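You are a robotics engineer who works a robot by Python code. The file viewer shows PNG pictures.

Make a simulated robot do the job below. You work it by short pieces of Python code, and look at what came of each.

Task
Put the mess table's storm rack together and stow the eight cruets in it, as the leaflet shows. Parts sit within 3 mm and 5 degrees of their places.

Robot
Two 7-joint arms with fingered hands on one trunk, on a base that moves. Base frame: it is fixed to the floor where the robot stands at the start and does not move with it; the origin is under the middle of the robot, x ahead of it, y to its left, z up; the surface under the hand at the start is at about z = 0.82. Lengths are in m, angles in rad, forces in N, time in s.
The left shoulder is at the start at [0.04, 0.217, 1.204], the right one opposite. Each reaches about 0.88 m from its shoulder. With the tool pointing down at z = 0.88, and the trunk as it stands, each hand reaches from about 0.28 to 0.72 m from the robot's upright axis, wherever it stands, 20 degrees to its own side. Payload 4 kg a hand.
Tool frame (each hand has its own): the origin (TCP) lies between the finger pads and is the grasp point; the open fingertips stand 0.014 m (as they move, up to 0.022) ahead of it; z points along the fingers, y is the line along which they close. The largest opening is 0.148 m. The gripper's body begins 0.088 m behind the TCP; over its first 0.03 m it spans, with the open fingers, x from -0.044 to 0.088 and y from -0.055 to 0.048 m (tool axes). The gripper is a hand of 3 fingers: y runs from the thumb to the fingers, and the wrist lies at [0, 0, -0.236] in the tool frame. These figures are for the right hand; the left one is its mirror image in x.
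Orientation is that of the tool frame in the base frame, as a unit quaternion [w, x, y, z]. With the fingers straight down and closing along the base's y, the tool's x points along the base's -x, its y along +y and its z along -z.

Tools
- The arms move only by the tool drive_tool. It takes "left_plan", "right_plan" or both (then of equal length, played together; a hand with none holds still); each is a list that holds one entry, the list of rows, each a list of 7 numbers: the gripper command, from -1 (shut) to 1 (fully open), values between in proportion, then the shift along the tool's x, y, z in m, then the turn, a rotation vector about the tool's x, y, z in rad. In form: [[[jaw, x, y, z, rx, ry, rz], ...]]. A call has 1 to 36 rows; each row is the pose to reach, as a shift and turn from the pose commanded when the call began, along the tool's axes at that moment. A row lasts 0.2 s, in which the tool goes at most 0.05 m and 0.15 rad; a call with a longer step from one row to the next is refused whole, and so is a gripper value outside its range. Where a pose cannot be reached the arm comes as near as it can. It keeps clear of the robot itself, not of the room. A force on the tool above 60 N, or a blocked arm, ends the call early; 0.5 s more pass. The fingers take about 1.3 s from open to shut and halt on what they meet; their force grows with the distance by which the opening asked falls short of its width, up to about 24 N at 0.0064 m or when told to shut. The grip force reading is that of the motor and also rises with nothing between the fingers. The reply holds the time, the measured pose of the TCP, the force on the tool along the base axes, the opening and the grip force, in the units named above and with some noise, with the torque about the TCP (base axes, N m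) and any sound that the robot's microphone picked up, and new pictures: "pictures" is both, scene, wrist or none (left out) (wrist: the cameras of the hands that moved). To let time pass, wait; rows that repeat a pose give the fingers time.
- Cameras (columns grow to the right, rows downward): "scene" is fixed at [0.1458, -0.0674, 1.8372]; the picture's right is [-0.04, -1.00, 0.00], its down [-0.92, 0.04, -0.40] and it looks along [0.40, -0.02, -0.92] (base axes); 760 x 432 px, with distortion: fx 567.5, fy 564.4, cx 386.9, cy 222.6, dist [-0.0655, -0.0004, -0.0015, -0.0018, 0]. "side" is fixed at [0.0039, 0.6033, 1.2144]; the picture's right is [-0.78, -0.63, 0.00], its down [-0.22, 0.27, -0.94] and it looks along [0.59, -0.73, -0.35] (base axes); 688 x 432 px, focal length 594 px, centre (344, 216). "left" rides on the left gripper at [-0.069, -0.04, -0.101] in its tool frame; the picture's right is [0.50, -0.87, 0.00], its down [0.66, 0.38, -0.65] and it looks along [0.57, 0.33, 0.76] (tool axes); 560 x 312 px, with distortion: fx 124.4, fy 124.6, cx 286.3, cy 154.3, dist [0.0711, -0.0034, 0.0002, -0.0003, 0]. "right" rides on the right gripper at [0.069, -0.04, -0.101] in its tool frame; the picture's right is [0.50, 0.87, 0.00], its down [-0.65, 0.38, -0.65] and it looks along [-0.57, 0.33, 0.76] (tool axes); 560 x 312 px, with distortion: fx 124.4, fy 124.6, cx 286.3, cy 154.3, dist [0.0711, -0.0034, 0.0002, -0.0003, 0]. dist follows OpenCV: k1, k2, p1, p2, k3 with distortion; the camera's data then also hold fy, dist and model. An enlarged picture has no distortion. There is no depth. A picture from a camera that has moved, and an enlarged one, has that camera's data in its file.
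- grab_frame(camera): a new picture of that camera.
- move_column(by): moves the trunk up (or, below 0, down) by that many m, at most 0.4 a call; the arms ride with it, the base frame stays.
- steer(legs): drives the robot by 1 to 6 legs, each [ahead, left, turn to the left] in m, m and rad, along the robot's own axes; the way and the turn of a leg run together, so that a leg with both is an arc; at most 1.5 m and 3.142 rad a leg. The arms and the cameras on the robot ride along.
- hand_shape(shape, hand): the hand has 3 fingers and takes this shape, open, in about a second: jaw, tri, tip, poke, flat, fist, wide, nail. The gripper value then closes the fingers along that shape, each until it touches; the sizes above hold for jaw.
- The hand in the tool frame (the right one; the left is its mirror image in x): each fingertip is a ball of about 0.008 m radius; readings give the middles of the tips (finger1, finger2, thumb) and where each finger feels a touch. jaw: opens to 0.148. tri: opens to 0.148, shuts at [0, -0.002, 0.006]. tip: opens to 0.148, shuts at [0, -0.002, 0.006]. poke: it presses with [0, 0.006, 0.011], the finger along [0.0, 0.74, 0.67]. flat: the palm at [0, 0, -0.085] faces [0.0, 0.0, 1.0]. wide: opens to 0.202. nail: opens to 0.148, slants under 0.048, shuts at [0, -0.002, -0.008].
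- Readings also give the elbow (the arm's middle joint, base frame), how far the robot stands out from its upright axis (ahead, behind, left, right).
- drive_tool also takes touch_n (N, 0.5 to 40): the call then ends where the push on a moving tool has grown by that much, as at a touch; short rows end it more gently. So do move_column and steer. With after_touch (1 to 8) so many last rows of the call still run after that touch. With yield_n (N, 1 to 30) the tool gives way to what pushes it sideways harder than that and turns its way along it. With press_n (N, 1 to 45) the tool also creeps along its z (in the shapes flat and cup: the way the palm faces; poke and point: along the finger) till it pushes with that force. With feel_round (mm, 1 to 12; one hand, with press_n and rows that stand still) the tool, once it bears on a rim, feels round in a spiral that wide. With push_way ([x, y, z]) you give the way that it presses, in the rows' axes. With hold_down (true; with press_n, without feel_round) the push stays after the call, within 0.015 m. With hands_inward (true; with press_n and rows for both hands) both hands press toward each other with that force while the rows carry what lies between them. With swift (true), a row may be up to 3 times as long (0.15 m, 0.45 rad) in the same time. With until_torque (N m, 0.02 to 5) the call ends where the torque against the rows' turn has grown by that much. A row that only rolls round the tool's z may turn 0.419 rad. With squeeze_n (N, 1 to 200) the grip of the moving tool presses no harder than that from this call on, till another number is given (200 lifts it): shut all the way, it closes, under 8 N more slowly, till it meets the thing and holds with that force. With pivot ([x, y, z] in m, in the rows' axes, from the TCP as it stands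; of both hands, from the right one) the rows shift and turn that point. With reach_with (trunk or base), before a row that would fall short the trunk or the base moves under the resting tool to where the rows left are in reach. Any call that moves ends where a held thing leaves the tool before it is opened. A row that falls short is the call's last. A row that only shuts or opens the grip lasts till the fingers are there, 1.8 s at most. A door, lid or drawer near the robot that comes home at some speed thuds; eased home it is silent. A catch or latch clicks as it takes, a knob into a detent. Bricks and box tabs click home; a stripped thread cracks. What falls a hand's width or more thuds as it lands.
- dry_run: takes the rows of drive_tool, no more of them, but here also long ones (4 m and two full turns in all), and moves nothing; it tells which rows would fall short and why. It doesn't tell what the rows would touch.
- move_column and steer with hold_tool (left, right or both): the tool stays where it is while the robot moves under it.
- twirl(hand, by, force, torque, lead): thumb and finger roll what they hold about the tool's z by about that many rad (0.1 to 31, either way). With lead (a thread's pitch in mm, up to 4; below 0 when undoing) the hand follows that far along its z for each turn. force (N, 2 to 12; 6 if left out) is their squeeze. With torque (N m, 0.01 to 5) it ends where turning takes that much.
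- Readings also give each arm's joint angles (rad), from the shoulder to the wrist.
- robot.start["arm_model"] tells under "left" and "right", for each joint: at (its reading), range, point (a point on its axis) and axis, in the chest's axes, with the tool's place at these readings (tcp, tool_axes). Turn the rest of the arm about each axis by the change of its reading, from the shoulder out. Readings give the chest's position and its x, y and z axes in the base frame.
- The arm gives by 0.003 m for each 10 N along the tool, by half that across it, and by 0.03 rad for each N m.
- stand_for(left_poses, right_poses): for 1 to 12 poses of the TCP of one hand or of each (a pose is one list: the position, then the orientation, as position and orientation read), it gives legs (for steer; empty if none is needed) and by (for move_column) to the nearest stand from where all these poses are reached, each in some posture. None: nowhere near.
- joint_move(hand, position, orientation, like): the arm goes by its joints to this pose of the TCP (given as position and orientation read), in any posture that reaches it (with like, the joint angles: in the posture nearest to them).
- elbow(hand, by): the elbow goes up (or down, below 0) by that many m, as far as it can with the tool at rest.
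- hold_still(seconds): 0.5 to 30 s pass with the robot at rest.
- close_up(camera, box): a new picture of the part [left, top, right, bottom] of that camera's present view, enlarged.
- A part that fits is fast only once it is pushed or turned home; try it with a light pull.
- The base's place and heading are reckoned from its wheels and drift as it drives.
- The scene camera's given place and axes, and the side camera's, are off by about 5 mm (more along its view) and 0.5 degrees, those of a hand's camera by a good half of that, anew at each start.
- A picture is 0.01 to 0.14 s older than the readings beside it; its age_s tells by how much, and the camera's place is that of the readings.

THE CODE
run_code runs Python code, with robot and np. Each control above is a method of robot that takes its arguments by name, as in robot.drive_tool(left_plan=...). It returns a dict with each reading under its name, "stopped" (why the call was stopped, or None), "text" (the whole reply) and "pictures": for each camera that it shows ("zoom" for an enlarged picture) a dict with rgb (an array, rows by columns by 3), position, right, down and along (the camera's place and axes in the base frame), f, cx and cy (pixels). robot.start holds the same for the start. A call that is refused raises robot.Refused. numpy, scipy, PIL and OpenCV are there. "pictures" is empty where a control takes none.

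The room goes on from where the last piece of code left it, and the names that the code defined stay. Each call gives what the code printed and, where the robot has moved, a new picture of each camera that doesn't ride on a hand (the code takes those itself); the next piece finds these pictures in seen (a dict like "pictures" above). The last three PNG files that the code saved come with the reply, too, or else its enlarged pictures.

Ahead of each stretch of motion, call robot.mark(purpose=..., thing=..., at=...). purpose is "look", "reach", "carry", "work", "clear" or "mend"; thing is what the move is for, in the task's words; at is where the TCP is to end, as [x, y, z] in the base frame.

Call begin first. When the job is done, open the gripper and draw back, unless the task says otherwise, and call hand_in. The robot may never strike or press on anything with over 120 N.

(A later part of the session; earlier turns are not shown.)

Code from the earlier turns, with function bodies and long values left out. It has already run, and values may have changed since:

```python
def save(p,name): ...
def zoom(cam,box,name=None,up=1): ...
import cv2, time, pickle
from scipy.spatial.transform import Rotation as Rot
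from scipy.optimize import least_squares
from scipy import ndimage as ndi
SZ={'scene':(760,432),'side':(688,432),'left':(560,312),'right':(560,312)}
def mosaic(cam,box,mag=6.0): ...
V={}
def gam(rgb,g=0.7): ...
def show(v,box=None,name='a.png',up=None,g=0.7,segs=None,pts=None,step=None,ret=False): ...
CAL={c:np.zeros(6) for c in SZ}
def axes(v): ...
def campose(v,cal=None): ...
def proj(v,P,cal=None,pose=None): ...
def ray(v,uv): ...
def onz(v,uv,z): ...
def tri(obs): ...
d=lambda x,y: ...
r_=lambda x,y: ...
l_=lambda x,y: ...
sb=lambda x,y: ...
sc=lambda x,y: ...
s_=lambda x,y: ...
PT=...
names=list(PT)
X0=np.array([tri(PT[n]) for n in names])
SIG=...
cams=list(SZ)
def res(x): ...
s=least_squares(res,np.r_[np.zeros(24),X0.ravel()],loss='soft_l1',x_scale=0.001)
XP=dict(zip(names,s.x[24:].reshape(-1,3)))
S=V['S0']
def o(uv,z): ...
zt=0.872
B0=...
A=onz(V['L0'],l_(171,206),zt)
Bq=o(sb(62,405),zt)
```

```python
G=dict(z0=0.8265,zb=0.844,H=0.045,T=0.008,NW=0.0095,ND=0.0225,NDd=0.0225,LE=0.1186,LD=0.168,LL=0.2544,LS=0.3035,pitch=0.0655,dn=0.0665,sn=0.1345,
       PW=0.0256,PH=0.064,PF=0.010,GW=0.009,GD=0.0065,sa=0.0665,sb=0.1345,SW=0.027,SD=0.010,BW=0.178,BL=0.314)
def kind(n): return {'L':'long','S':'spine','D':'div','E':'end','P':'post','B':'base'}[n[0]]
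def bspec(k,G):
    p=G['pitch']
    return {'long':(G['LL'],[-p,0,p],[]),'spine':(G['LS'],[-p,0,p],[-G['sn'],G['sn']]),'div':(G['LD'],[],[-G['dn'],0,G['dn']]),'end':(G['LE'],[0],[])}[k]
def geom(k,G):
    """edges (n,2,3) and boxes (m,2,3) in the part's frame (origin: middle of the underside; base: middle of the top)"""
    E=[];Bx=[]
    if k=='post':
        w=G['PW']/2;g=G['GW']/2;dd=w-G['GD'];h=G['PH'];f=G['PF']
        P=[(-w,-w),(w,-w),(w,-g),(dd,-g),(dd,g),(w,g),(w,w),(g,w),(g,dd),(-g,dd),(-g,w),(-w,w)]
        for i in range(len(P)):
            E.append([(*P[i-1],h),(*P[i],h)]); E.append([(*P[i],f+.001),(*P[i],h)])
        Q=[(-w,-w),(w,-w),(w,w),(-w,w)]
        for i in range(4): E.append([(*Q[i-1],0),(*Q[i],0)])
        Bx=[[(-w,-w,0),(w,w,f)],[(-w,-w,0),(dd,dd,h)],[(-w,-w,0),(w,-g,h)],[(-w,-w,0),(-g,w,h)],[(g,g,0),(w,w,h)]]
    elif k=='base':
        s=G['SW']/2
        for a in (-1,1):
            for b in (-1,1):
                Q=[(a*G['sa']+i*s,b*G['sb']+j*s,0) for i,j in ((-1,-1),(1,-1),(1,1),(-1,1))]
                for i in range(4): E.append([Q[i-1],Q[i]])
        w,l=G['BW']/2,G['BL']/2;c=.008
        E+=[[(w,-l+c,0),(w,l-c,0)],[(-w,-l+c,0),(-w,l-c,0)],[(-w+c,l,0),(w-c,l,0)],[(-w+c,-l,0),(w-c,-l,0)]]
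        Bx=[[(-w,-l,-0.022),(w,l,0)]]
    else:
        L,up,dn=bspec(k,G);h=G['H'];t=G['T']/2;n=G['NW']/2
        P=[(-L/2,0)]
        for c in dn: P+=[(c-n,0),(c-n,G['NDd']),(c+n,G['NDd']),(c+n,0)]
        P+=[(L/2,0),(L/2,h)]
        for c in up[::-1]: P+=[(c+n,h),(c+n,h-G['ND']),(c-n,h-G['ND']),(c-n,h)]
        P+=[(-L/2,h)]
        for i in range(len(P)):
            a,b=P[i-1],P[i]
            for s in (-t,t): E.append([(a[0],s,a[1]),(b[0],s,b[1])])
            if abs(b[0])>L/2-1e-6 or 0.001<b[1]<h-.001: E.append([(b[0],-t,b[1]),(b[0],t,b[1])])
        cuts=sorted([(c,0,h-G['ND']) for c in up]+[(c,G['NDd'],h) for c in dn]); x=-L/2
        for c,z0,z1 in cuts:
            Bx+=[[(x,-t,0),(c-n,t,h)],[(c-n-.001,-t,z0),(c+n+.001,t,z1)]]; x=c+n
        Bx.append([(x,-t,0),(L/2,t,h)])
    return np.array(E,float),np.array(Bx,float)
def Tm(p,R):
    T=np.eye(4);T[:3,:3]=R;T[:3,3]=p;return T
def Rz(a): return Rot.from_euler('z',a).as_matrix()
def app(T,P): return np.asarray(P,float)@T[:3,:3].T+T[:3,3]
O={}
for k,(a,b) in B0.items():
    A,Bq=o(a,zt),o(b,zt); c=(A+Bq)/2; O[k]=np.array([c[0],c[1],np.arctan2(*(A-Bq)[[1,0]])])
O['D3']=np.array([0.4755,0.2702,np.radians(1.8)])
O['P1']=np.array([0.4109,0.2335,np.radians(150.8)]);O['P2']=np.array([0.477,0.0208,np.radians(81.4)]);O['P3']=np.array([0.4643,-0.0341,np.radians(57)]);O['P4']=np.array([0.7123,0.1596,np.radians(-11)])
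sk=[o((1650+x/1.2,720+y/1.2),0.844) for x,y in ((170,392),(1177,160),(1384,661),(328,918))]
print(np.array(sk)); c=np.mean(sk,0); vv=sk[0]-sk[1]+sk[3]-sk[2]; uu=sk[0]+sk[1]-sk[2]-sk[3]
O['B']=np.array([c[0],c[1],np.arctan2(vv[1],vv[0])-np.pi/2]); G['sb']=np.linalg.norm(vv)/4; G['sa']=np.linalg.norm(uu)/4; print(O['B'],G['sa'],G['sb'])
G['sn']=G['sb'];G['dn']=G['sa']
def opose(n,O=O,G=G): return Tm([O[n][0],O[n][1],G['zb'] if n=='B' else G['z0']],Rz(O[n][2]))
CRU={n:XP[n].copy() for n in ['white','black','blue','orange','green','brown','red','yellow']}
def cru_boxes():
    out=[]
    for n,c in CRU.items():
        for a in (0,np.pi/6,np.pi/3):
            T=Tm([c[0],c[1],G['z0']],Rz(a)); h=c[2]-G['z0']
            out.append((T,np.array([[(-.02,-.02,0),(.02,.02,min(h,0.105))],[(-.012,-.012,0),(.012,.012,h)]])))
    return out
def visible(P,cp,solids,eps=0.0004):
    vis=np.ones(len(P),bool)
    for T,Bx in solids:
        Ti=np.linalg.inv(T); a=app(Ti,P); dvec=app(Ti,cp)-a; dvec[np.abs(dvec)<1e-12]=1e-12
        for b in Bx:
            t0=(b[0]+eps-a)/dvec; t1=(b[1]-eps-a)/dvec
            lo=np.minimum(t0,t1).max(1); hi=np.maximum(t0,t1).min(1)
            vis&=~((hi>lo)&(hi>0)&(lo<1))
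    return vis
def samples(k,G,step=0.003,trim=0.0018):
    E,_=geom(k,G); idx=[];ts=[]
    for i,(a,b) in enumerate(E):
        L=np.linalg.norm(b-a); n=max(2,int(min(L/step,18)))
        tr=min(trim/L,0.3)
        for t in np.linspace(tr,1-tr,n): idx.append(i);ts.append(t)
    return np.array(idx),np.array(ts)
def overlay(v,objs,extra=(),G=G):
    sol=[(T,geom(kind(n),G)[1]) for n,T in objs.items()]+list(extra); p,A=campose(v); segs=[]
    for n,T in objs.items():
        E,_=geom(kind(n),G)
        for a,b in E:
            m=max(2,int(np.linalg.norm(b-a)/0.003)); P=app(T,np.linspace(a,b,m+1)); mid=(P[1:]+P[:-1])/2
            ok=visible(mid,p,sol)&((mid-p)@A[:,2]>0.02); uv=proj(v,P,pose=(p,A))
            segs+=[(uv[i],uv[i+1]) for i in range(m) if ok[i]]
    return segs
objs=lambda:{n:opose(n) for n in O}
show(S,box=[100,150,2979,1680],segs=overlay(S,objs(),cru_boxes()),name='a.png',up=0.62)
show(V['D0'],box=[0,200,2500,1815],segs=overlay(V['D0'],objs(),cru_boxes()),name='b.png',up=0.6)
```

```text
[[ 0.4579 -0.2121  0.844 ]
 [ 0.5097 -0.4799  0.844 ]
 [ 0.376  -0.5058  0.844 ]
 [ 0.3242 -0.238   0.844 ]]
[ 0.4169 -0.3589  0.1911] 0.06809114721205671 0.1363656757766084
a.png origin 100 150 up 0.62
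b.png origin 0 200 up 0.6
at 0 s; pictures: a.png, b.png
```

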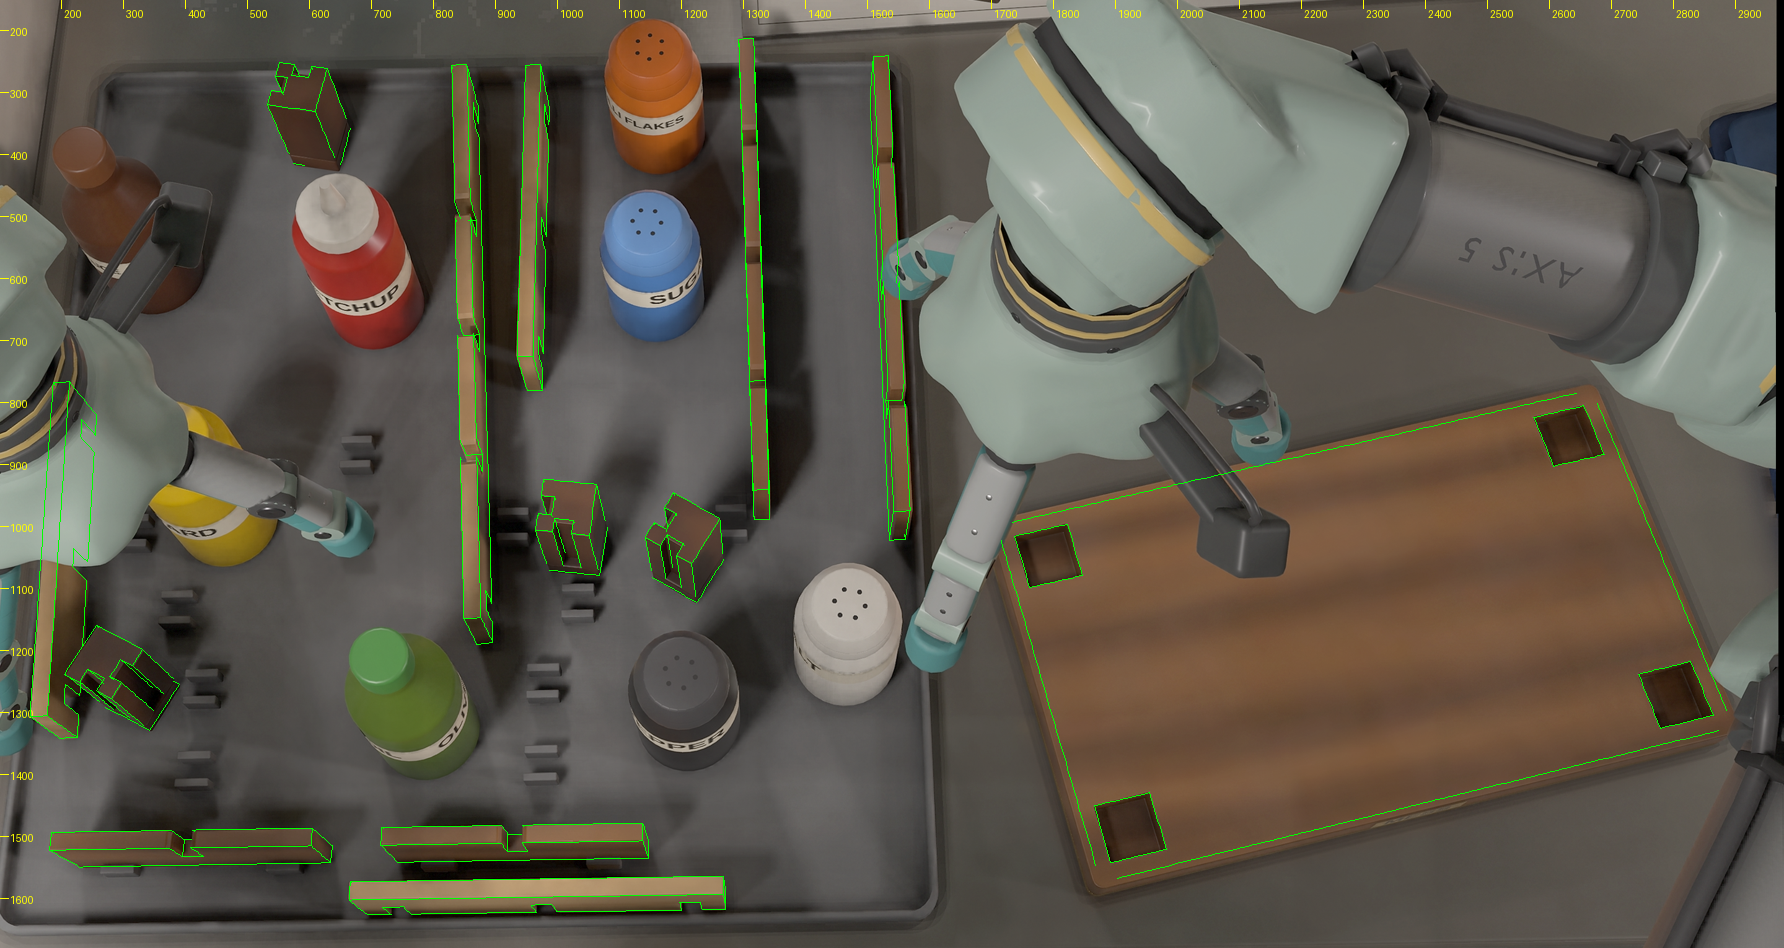

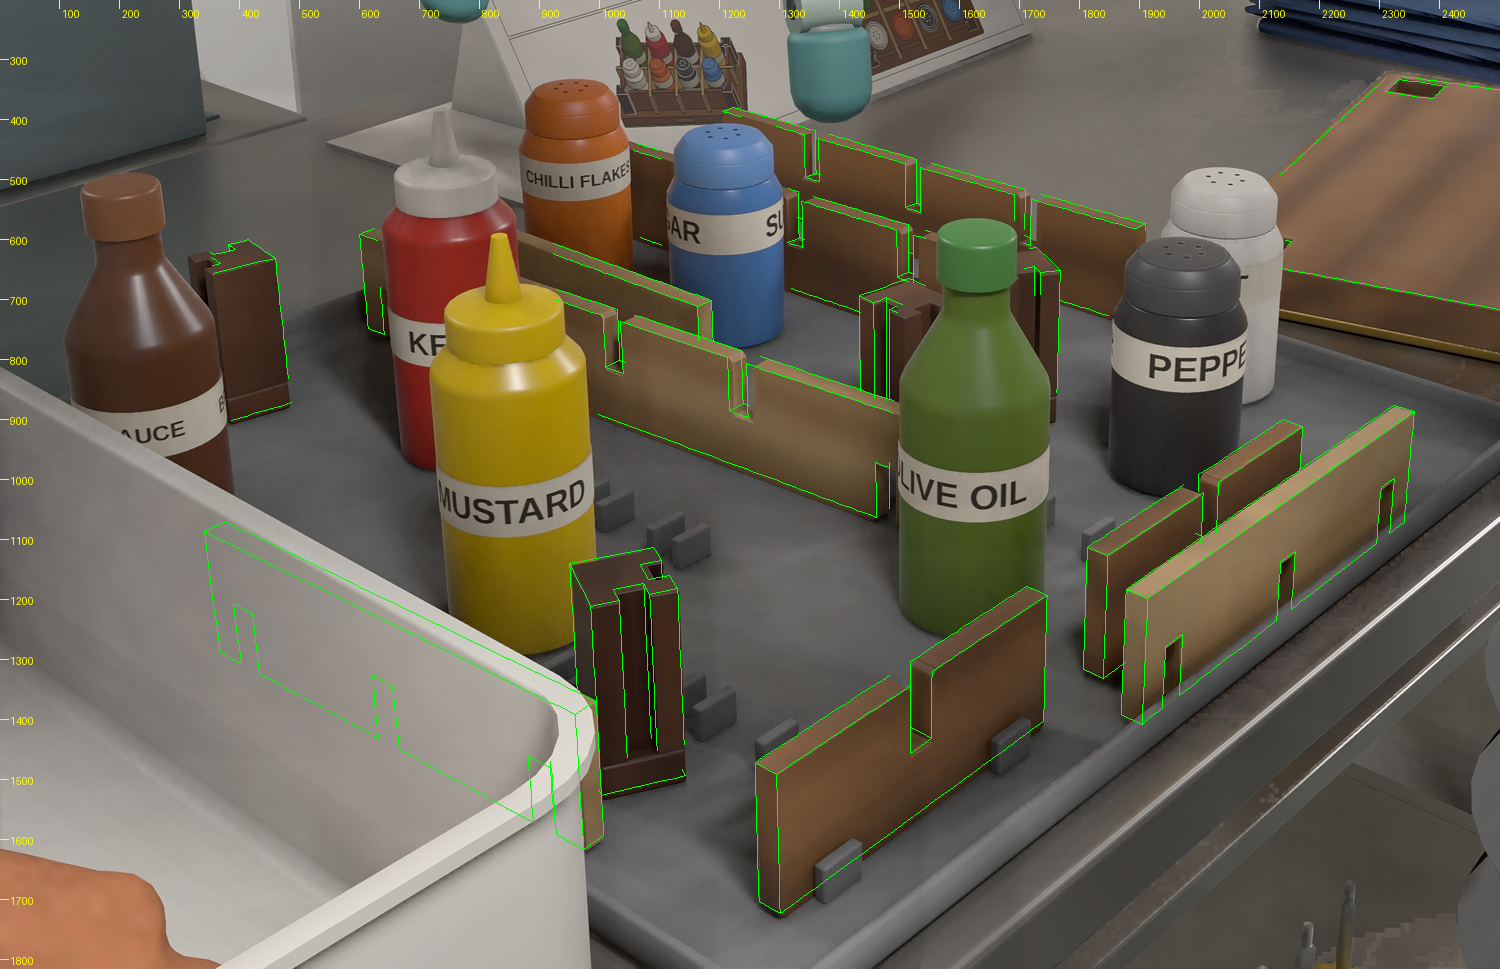

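```python
def prep(v):
    if 'g' not in v: v['g']=ndi.gaussian_filter(np.sqrt(v['rgb'].astype(np.float32)/255),(0.7,0.7,0))
    return v['g']
def samp(g,uv):
    sh=uv.shape[:-1]; u=uv.reshape(-1,2)
    return np.stack([ndi.map_coordinates(g[...,c],[u[:,1],u[:,0]],order=1,mode='nearest') for c in range(3)],-1).reshape(*sh,3)
def wood(c):
    r,g,b=c[...,0],c[...,1],c[...,2]
    return (r>g*1.025)&(g>b*0.985)&(r>b*1.09)&(g>r*0.66)&(b>r*0.55)
def match(v,n,T,sol,G,rad,step=0.003,minc=0.012):
    k=kind(n); E,_=geom(k,G); idx,ts=samples(k,G,step)
    P=app(T,E[idx,0]+(E[idx,1]-E[idx,0])*ts[:,None]); D=(E[idx,1]-E[idx,0])@T[:3,:3].T; D/=np.linalg.norm(D,axis=1)[:,None]
    p,A=campose(v); dep=(P-p)@A[:,2]; ok=visible(P,p,sol)&(dep>0.03)
    uv=proj(v,P,pose=(p,A)); tn=proj(v,P+D*0.001,pose=(p,A))-uv; ln=np.linalg.norm(tn,axis=1); tn/=ln[:,None]+1e-9; nn=tn[:,::-1]*[1,-1]
    H,W=v['rgb'].shape[:2]; ok&=(uv[:,0]>rad+6)&(uv[:,0]<W-rad-6)&(uv[:,1]>rad+6)&(uv[:,1]<H-rad-6)&(ln>0.2*v['f']*0.001/np.abs(dep))
    if 'mask' in v:
        ii=np.clip(uv.round().astype(int),0,[W-1,H-1]); ok&=~v['mask'][ii[:,1],ii[:,0]]
    i=np.where(ok)[0]
    if len(i)==0: return None
    s=np.arange(-rad-3,rad+3.01,0.5); g=prep(v)
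    prof=np.mean([samp(g,uv[i,None]+nn[i,None]*s[None,:,None]+tn[i,None]*q) for q in (-2,-1,0,1,2)],0)
    gr=np.linalg.norm(prof[:,2:]-prof[:,:-2],axis=2); ss=s[1:-1]
    pk=np.zeros_like(gr,bool); pk[:,1:-1]=(gr[:,1:-1]>=gr[:,2:])&(gr[:,1:-1]>=gr[:,:-2]); pk&=np.abs(ss)<=rad
    sc_=np.where(pk,np.minimum(gr,0.05)*np.exp(-0.5*(ss/(rad*0.7))**2)+gr*0.02,0); j=sc_.argmax(1).clip(4,len(ss)-5); ar=np.arange(len(i))
    a,b,c=gr[ar,j-1],gr[ar,j],gr[ar,j+1]; off=ss[j]+0.5*np.clip(0.5*(a-c)/(a-2*b+c-1e-9),-1,1)
    c1,c2=prof[ar,j+1-5],prof[ar,j+1+5]
    teal=lambda c:(c[:,1]>c[:,0]*1.04)&(c[:,2]>c[:,0]*0.98)
    good=(b>minc)&pk[ar,j]&(wood(c1)|wood(c2))&~teal(c1)&~teal(c2)&(c1.min(1)>0.02)&(c2.min(1)>0.02)
    i=i[good]
    if len(i)==0: return None
    return dict(v=v,n=n,idx=idx[i],ts=ts[i],q=uv[i]+nn[i]*off[good,None],nn=nn[i])
def mres(m,T,G,pose,E=None):
    if E is None: E,_=geom(kind(m['n']),G)
    P=app(T,E[m['idx'],0]+(E[m['idx'],1]-E[m['idx'],0])*m['ts'][:,None])
    return ((proj(m['v'],P,pose=pose)-m['q'])*m['nn']).sum(1)
def setmask(v,polys):
    m=np.zeros(v['rgb'].shape[:2],np.uint8)
    for p in polys: cv2.fillPoly(m,[np.array(p,np.int32)],1)
    v['mask']=m>0
setmask(V['S0'],[[(0,400),(300,600),(420,900),(250,1070),(0,1070)],[(1510,480),(1700,480),(1700,650),(1510,650)],[(1880,750),(2200,750),(2200,1090),(2020,1090)],[(1550,800),(1790,880),(1700,1100),(1550,1240)]])
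setmask(V['D0'],[[(0,780),(930,1290),(995,1380),(995,1470),(970,1500),(990,1815),(0,1815)],[(2440,200),(2734,200),(2734,1815),(2440,1815)]])
setmask(V['R0'],[[(1540,540),(1680,440),(1858,440),(1858,1224),(1520,1224),(1610,860)]])
setmask(V['L0'],[[(1150,590),(1230,505),(1330,520),(1450,900),(1180,900)]])
G.update(pitch=0.068,BW=0.184,BL=0.320,z0=0.8255,H=0.046,PH=0.0645,SW=0.028)
def bigfit(rad,views=('S0','D0','R0','L0')):
    ob=objs(); sol=[(T,geom(kind(n),G)[1]) for n,T in ob.items()]+cru_boxes()
    M=[m for k in views for n,T in ob.items() for m in [match(V[k],n,T,sol,G,rad if k in('S0','D0') else max(2.5,rad*0.7))] if m]
    gk=[k for k in G if k not in('PF','SD')]; on=list(O); pn=['white','black','blue','orange','green','brown','yellow']
    x0=np.r_[np.concatenate([CAL[c] for c in cams]),[G[k] for k in gk],np.concatenate([O[n] for n in on]),np.concatenate([XP[n] for n in pn])]
    def unpack(x):
        cal={c:x[6*i:6*i+6] for i,c in enumerate(cams)}; g=dict(G); g.update(zip(gk,x[24:24+len(gk)])); y=x[24+len(gk):]
        oo=dict(zip(on,y[:3*len(on)].reshape(-1,3))); xp=dict(zip(pn,y[3*len(on):].reshape(-1,3))); return cal,g,oo,xp
    def f(x):
        cal,g,oo,xp=unpack(x); ps={id(V[k]):campose(V[k],cal) for k in views}; EE={k:geom(k,g)[0] for k in('long','spine','div','end','post','base')}
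        r=[mres(m,opose(m['n'],oo,g),g,ps[id(m['v'])],EE[kind(m['n'])])/1.0 for m in M]
        for n in pn:
            for k,uv in PT[n].items(): r.append((proj(V[k],xp[n],pose=ps[id(V[k])])-uv)/0.7)
        r+=[cal[c]/SIG[c]*2 for c in cams]; r.append(np.array([g[k]-G[k] for k in gk])/0.003)
        return np.concatenate(r)
    s=least_squares(f,x0,loss='cauchy',f_scale=1.0,x_scale=0.001,max_nfev=15)
    cal,g,oo,xp=unpack(s.x); CAL.update(cal);G.update(g);O.update(oo);XP.update(xp)
    r=f(s.x); print('n',len(r),'med',np.median(np.abs(r)))
    return M
for rad in (9,6,4,3): M=bigfit(rad)
print({k:round(v*1000,2) for k,v in G.items()})
for n in O: print(n,O[n][:2],round(np.degrees(O[n][2]),2))
for c in cams: print(c,CAL[c])
show(V['R0'],box=[50,0,1700,1150],segs=overlay(V['R0'],objs(),cru_boxes()),name='a.png',up=0.95)
show(V['L0'],box=[150,0,1500,820],segs=overlay(V['L0'],objs(),cru_boxes()),name='b.png',up=1.1)
```

```text
n 6064 med 0.2719909824843981
n 6102 med 0.2520963711666031
n 6128 med 0.24804011224309166
n 6130 med 0.24819150105230342
{'z0': np.float64(823.6), 'zb': np.float64(844.94), 'H': np.float64(47.23), 'T': np.float64(7.88), 'NW': np.float64(9.51), 'ND': np.float64(24.03), 'NDd': np.float64(24.13), 'LE': np.float64(118.33), 'LD': np.float64(167.59), 'LL': np.float64(254.51), 'LS': np.float64(303.27), 'pitch': np.float64(67.93), 'dn': np.float64(67.96), 'sn': np.float64(135.9), 'PW': np.float64(25.71), 'PH': np.float64(65.27), 'PF': 10.0, 'GW': np.float64(9.09), 'GD': np.float64(4.85), 'sa': np.float64(67.92), 'sb': np.float64(135.8), 'SW': np.float64(27.18), 'SD': 10.0, 'BW': np.float64(183.43), 'BL': np.float64(319.27)}
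LR1 [ 0.6022 -0.1409] -0.81
LR2 [ 0.6156 -0.071 ] -0.16
SP [0.5813 0.0748] 2.4
D2 [0.6471 0.0434] -1.16
D1 [0.3034 0.0376] 88.51
E1 [0.3314 0.1985] 88.62
E2 [0.3278 0.0486] 88.63
D3 [0.4744 0.2708] 1.54
P1 [0.41   0.2344] 150.69
P2 [0.4764 0.0223] 80.8
P3 [ 0.464  -0.0325] 56.58
P4 [0.7117 0.1617] -11.67
B [ 0.4168 -0.3562] 11.05
scene [ 0.0012 -0.001   0.0006  0.0023 -0.0031  0.0009]
side [ 0.0001  0.0029 -0.0024  0.0007  0.0008 -0.0039]
left [ 0.0007 -0.     -0.002  -0.0012 -0.      0.0021]
right [ 0.0019  0.0002  0.0075  0.0037  0.002  -0.0001]
a.png origin 50 0 up 0.95
b.png origin 150 0 up 1.1
at 0 s; pictures: a.png, b.png
```

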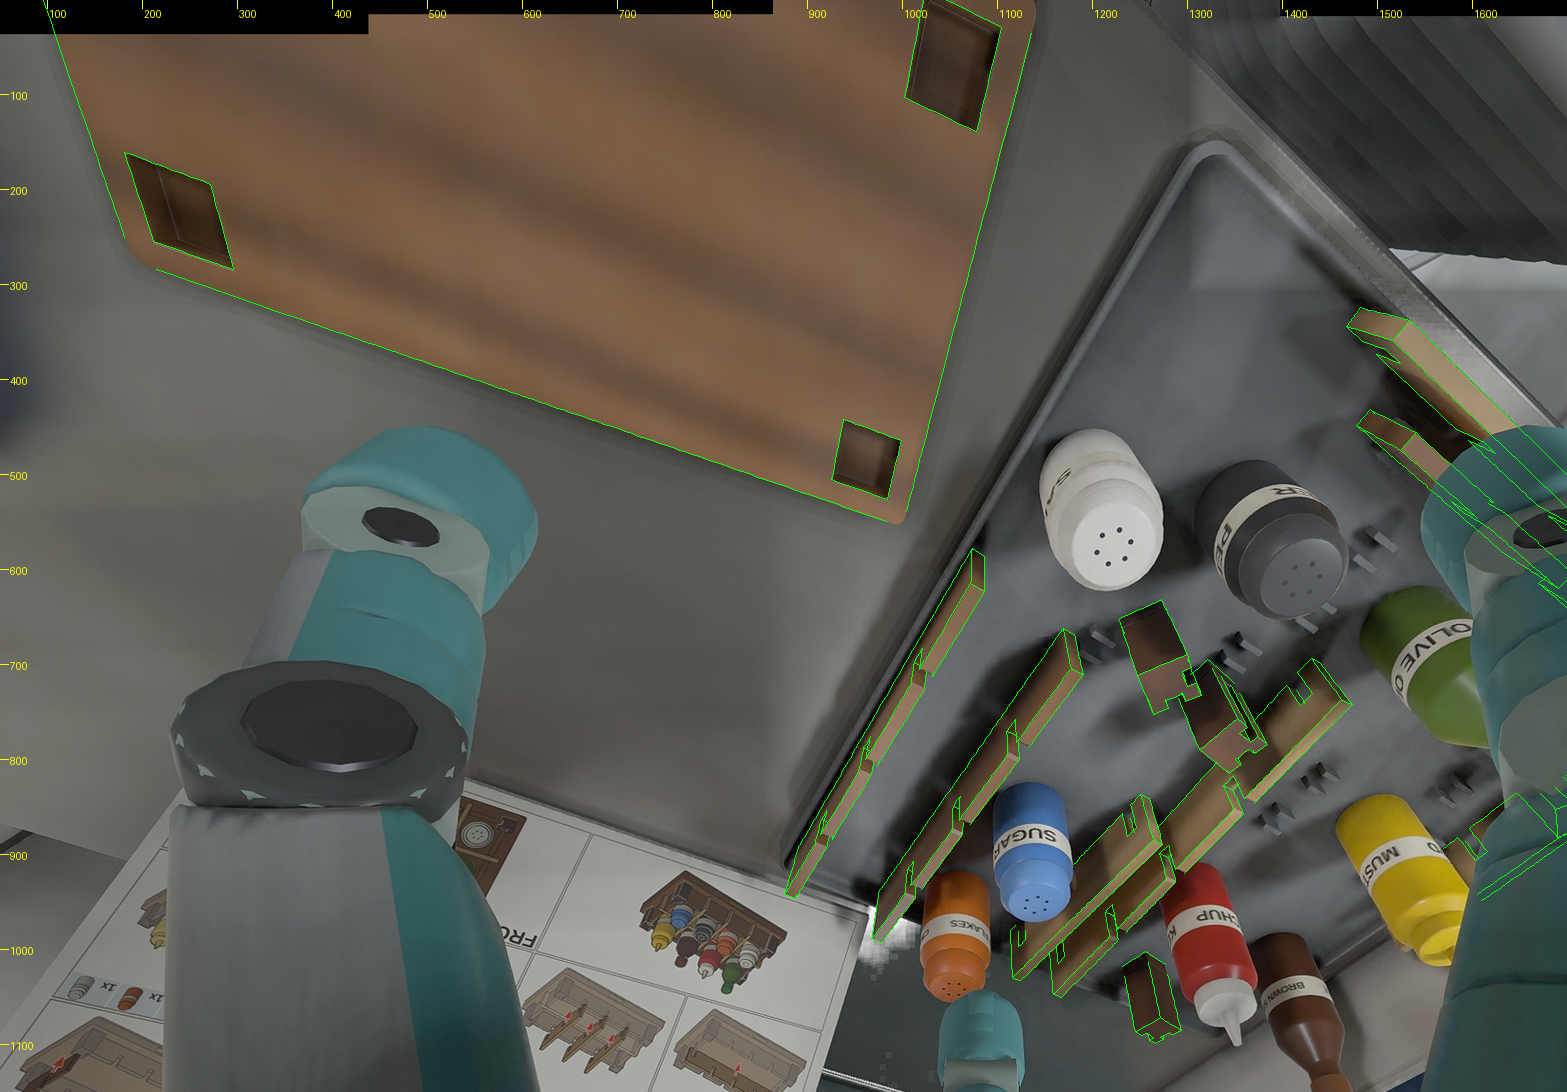

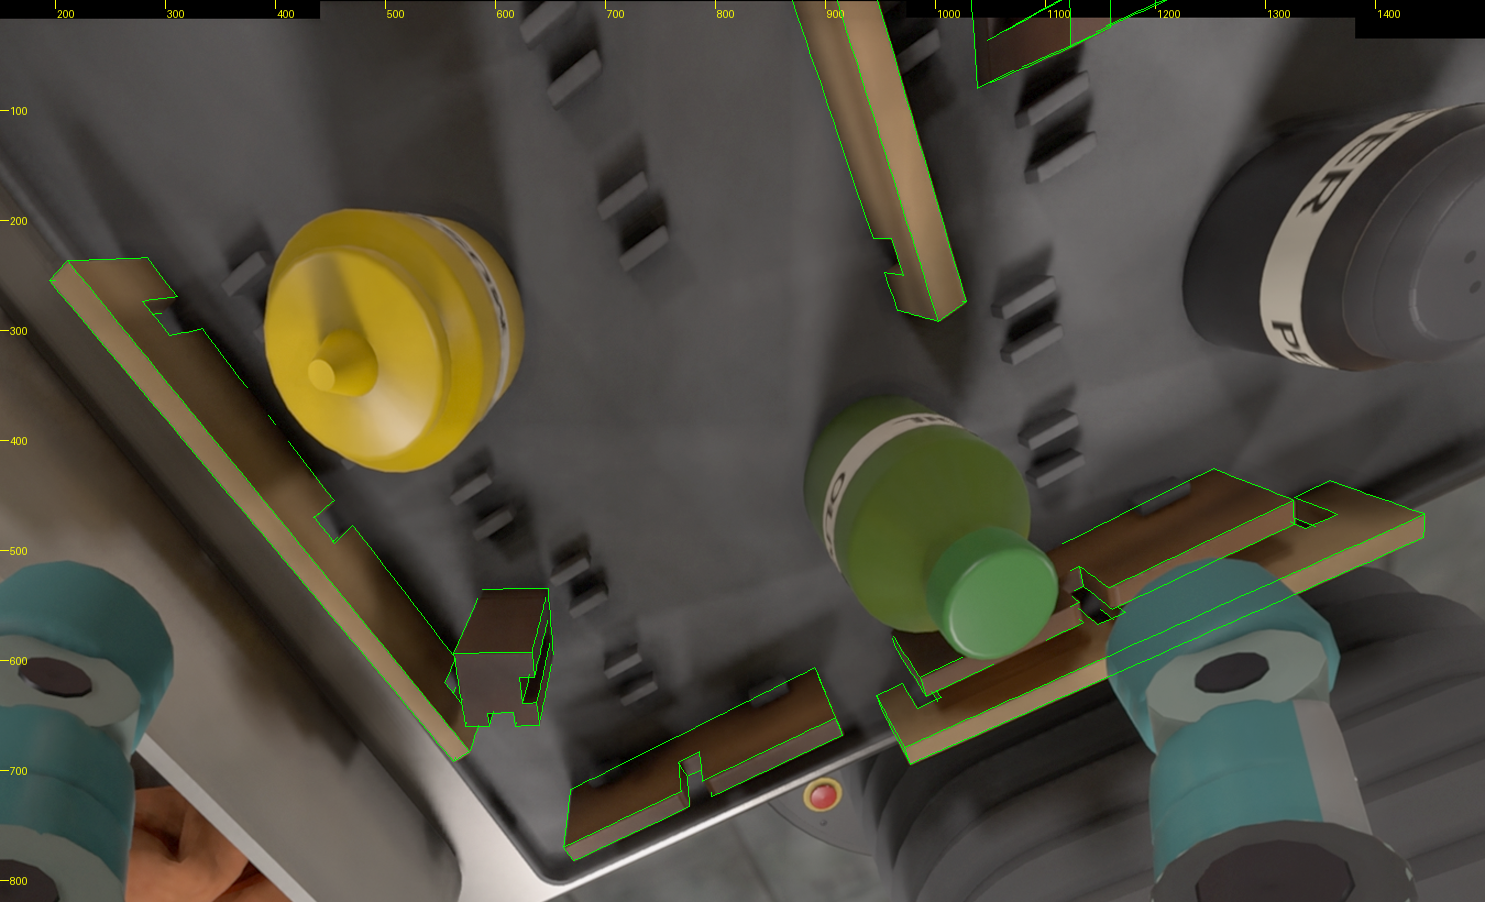

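```python
V['D0h']=mosaic('side',[190,0,380,205],mag=4)
V['S0h']=mosaic('scene',[0,30,290,380],mag=3)
def pose_of(r,h):
    q=r[h+'_orientation']; return Tm(r[h+'_position'],Rot.from_quat([q[1],q[2],q[3],q[0]]).as_matrix())
TL=pose_of(robot.start,'left');TR=pose_of(robot.start,'right')
tips=app(TL,robot.start['left_fingertips'])
pts=[(*proj(V['D0h'],p),i) for i,p in enumerate(tips)]+[(*proj(V['D0h'],app(TL,[0,0,z])),z) for z in (0,-.085,-.136)]
show(V['D0h'],pts=pts,name='a.png',up=1.3)
pts=[(*proj(V['S0h'],p),i) for i,p in enumerate(tips)]+[(*proj(V['S0h'],app(TL,[0,0,z])),z) for z in (0,-.085,-.136,-.236)]
show(V['S0h'],pts=pts,name='b.png',up=1.1)
```

```text
a.png origin 0 0 up 1.3
b.png origin 0 0 up 1.1
at 0 s; pictures: a.png, b.png
```

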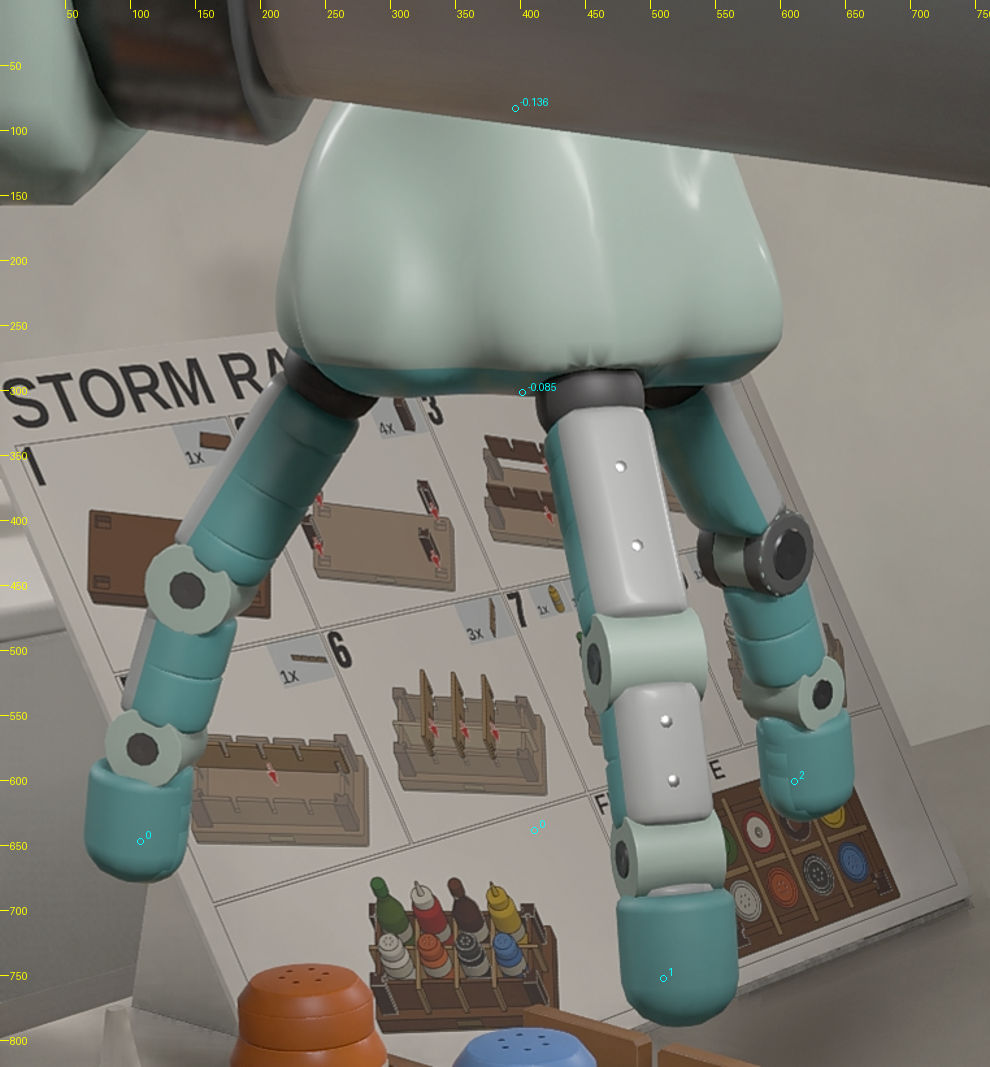

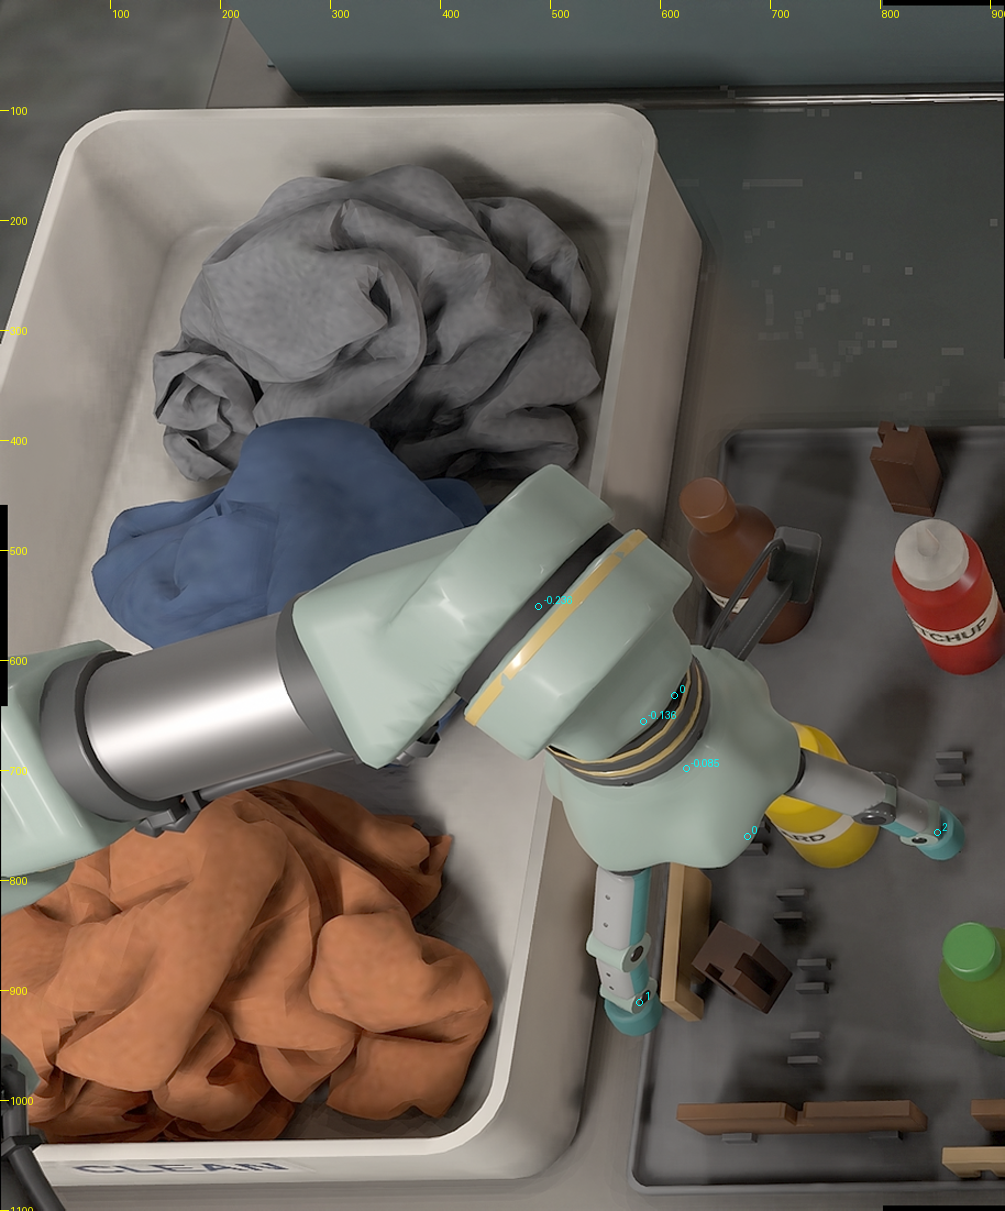

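```python
V['D0t']=mosaic('side',[0,0,688,432],mag=2)
V['L0w']=mosaic('left',[0,0,560,312],mag=2)
V['S0w']=mosaic('scene',[0,0,760,432],mag=2)
show(V['D0t'],name='a.png',up=1.0,g=0.55); show(V['L0w'],name='b.png',up=1.3,g=0.6); show(V['S0w'],name='c.png',up=1.0,g=0.6)
```

```text
a.png origin 0 0 up 1.0
b.png origin 0 0 up 1.3
c.png origin 0 0 up 1.0
at 0 s; pictures: a.png, b.png, c.png
```

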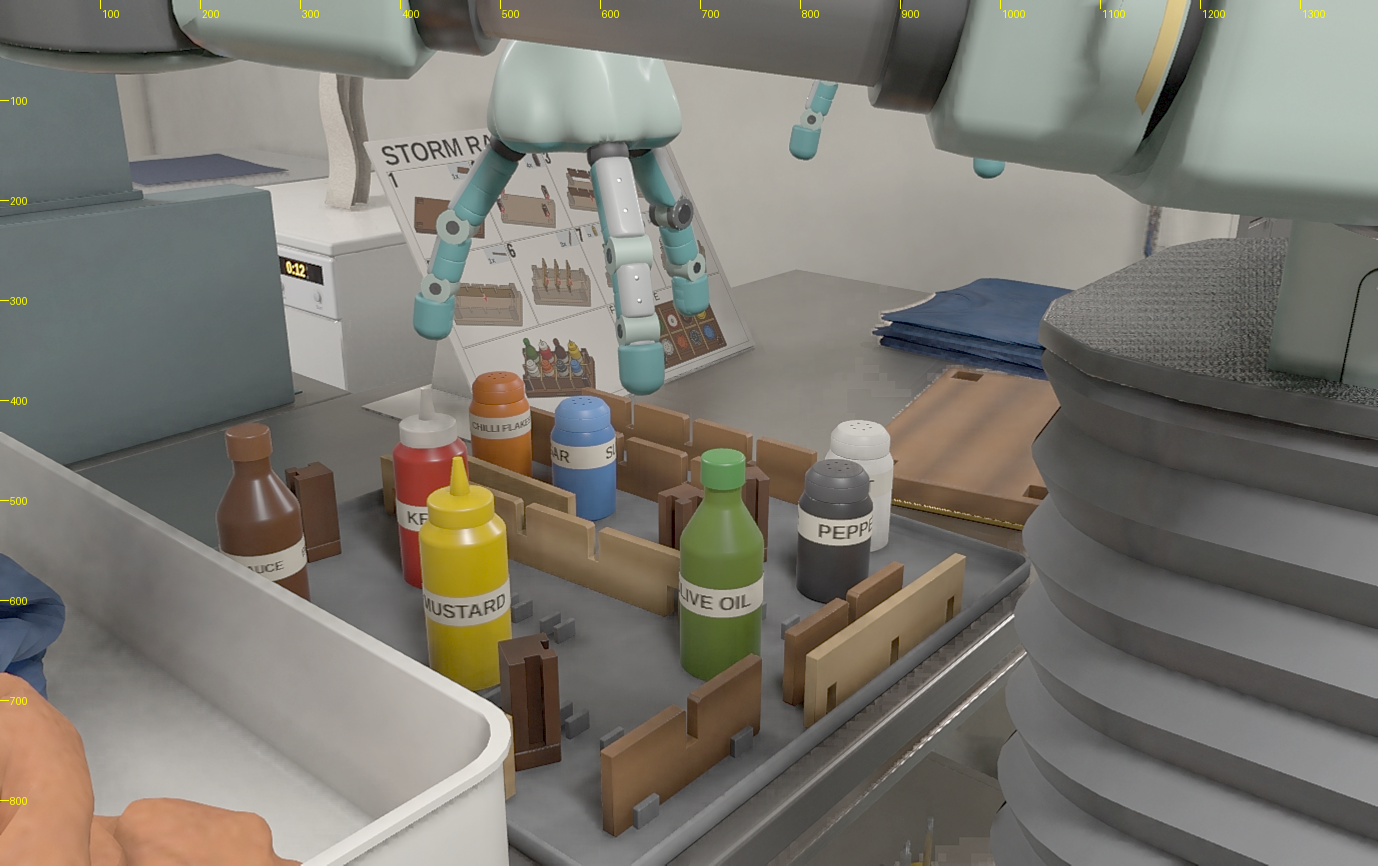

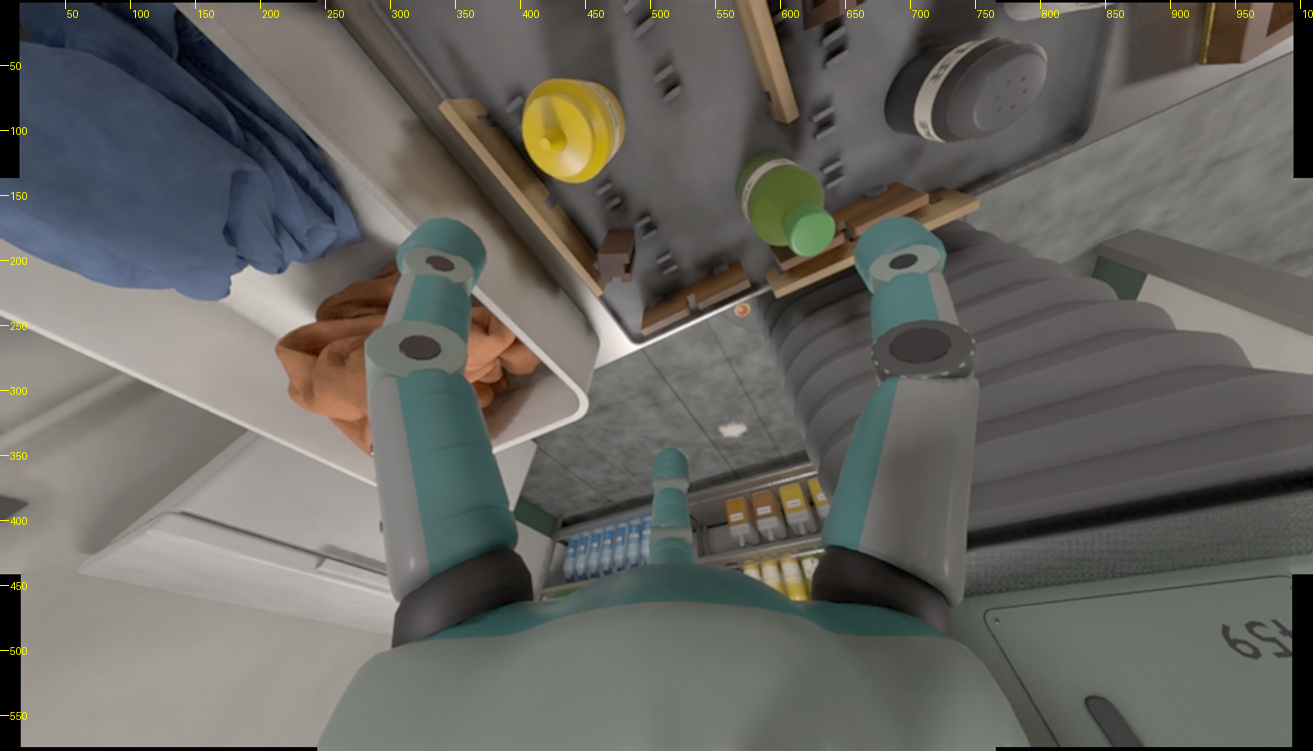

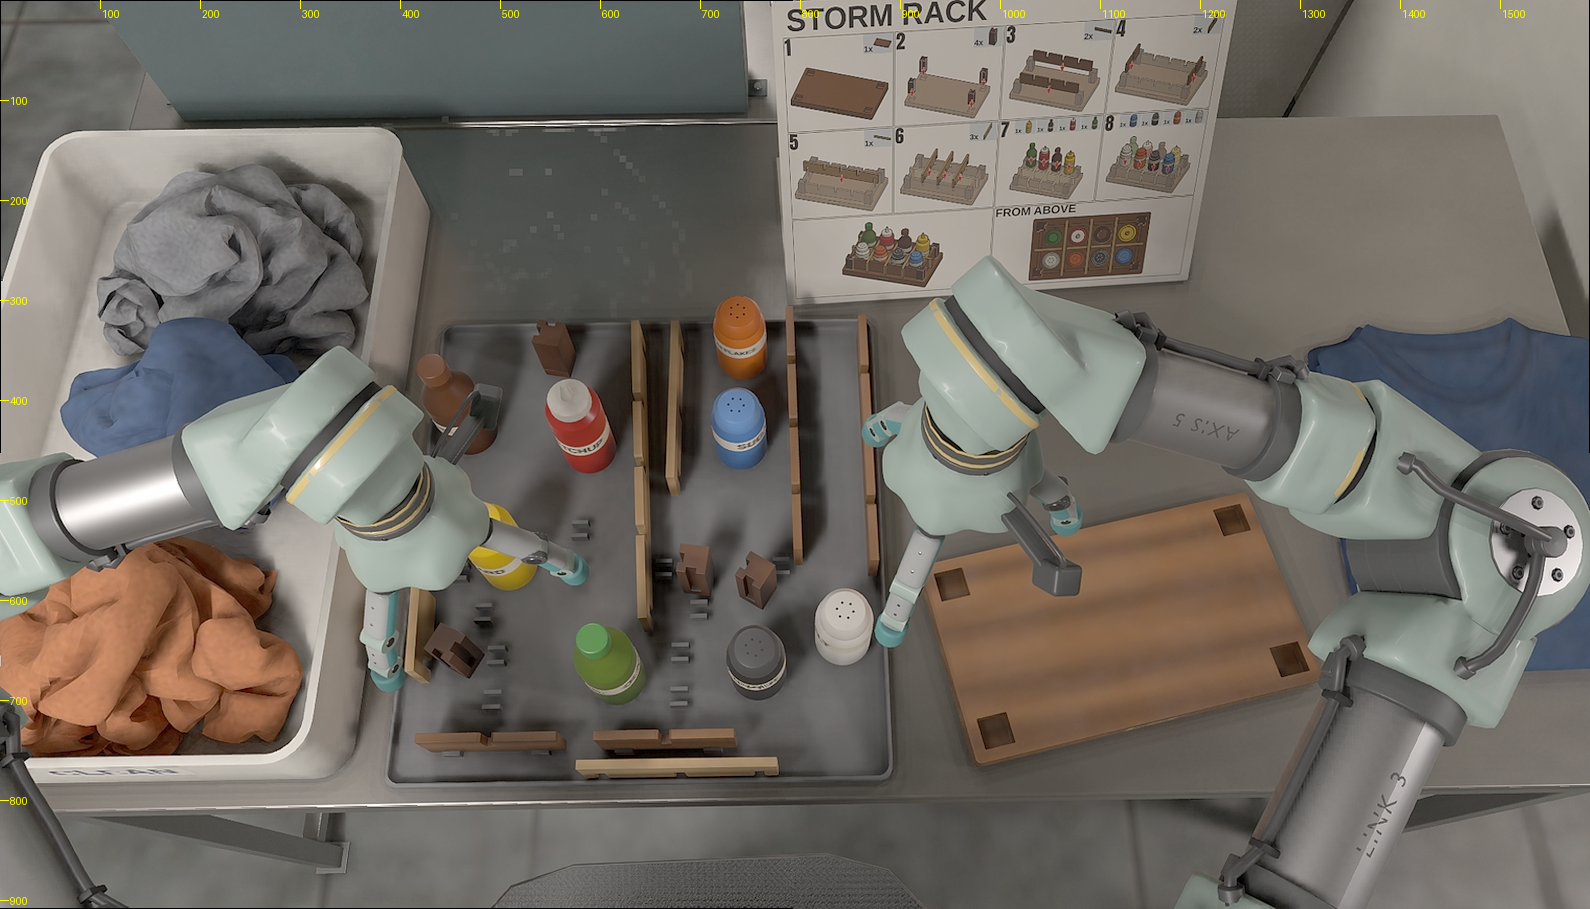

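```python
Sw=V['S0w'];Dt=V['D0t']
for z in (0.97,1.0,1.03,1.06):
    print(z,[np.round(onz(Sw,u,z)[:2],3).tolist() for u in [(497,903),(512,885),(575,864),(700,857),(828,854),(890,871),(925,908)]])
    print('   side',[np.round(onz(Dt,u,z)[:2],3).tolist() for u in [(1270,400),(1170,380),(1090,352),(1042,322),(1057,298),(1135,262),(1195,243),(1240,238)]])
print('table',[np.round(onz(Sw,u,0.82)[:2],3).tolist() for u in [(100,812),(700,800),(1350,788)]])
print('tray',[np.round(onz(Sw,u,0.832)[:2],3).tolist() for u in [(388,785),(893,778),(872,317),(442,322)]])
for z in (0.96,0.98,1.0):
    print('rim',z,[np.round(onz(Sw,u,z)[:2],3).tolist() for u in [(401,155),(364,375),(303,725)]],[np.round(onz(Dt,u,z)[:2],3).tolist() for u in [(0,432),(480,695),(510,735)]])
print('leaflet',[np.round(onz(Sw,u,0.822),3).tolist() for u in [(793,304),(1188,280)]],[np.round(onz(Dt,u,0.822),3).tolist() for u in [(753,345)]])
print(tri({'S0w':(785,40),'D0t':(386,176)}), tri({'S0w':(1188,280),'D0t':(753,345)}))
for n in XP:
    if n in CRU: CRU[n]=tri(PT[n]); print(n,CRU[n],CRU[n][2]-G['z0'])
```

```text
0.97 [[0.194, 0.154], [0.206, 0.144], [0.219, 0.099], [0.22, 0.009], [0.218, -0.084], [0.205, -0.128], [0.179, -0.151]]
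   side [[0.165, -0.186], [0.228, -0.188], [0.295, -0.218], [0.356, -0.275], [0.379, -0.358], [0.379, -0.546], [0.364, -0.68], [0.336, -0.738]]
1.0 [[0.193, 0.146], [0.204, 0.137], [0.216, 0.094], [0.217, 0.006], [0.216, -0.083], [0.203, -0.126], [0.178, -0.148]]
   side [[0.144, -0.088], [0.2, -0.089], [0.259, -0.116], [0.312, -0.166], [0.332, -0.239], [0.332, -0.403], [0.319, -0.521], [0.294, -0.572]]
1.03 [[0.191, 0.139], [0.202, 0.129], [0.214, 0.088], [0.215, 0.004], [0.213, -0.083], [0.201, -0.124], [0.177, -0.146]]
   side [[0.124, 0.01], [0.172, 0.009], [0.222, -0.014], [0.268, -0.057], [0.285, -0.12], [0.286, -0.261], [0.274, -0.361], [0.253, -0.406]]
1.06 [[0.19, 0.131], [0.2, 0.122], [0.211, 0.082], [0.212, 0.001], [0.211, -0.082], [0.199, -0.122], [0.176, -0.143]]
   side [[0.104, 0.108], [0.144, 0.107], [0.186, 0.088], [0.225, 0.052], [0.239, -0.001], [0.239, -0.118], [0.23, -0.202], [0.212, -0.239]]
table [[0.29, 0.541], [0.279, 0.022], [0.267, -0.542]]
tray [[0.301, 0.29], [0.29, -0.145], [0.75, -0.156], [0.762, 0.284]]
rim 0.96 [[0.872, 0.295], [0.633, 0.303], [0.329, 0.314]] [[0.753, 0.342], [0.309, 0.351], [0.281, 0.362]]
rim 0.98 [[0.855, 0.287], [0.622, 0.294], [0.325, 0.306]] [[0.694, 0.363], [0.285, 0.371], [0.259, 0.381]]
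rim 1.0 [[0.839, 0.279], [0.611, 0.286], [0.321, 0.297]] [[0.634, 0.384], [0.261, 0.392], [0.237, 0.401]]
leaflet [[0.775, -0.076, 0.822], [0.787, -0.491, 0.822]] [[0.792, -0.494, 0.822]]
[ 0.9093 -0.0762  1.0535] [ 0.7881 -0.4901  0.823 ]
white [ 0.4164 -0.1083  0.9153] 0.0917200653147423
black [ 0.3878 -0.0311  0.9153] 0.09166338890039305
green [0.3887 0.0949 0.9603] 0.13672495174652854
blue [ 0.6123 -0.0193  0.9155] 0.09185820418445634
orange [ 0.7112 -0.0222  0.9161] 0.0924897118862702
brown [0.6394 0.2451 0.9606] 0.13696150499852555
red [0.614  0.1281 0.9629] 0.13929986900527347
yellow [0.4997 0.1987 0.9632] 0.1396095945352015
at 0 s; pictures: none, as the robot has not moved
```

```python
R0m=np.diag([-1.,1,-1])
def TP(x,y,z,psi,tilt=None):
    R=Rz(np.radians(psi))@R0m
    if tilt is not None: R=Rot.from_rotvec(tilt).as_matrix()@R
    return Tm([x,y,z],R)
def p7(T):
    q=Rot.from_matrix(T[:3,:3]).as_quat(); return [float(a) for a in (*T[:3,3],q[3],q[0],q[1],q[2])]
poses=[TP(.712,.162,.885,100),TP(.41,.234,.885,100),TP(.331,.199,.87,90),TP(.303,.04,.87,90),TP(.45,.271,.87,0),TP(.639,.245,.95,100),TP(.639,.245,1.08,100),TP(.711,-.022,.91,100),TP(.51,-.477,.9,11),TP(.376,-.503,.9,11),TP(.324,-.235,.9,11),TP(.47,-.45,1.05,11)]
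for kw in ({'right_poses':[p7(T) for T in poses]},{'left_poses':[p7(T) for T in poses]}):
    try:
        r=robot.stand_for(**kw); print(r['text'])
    except Exception as e: print('ERR',e)
save(np.zeros((8,8,3),np.uint8),'n.png')
```

```text
legs: None
by: None
legs: None
by: None
at 0 s; pictures: scene, side, n.png
```

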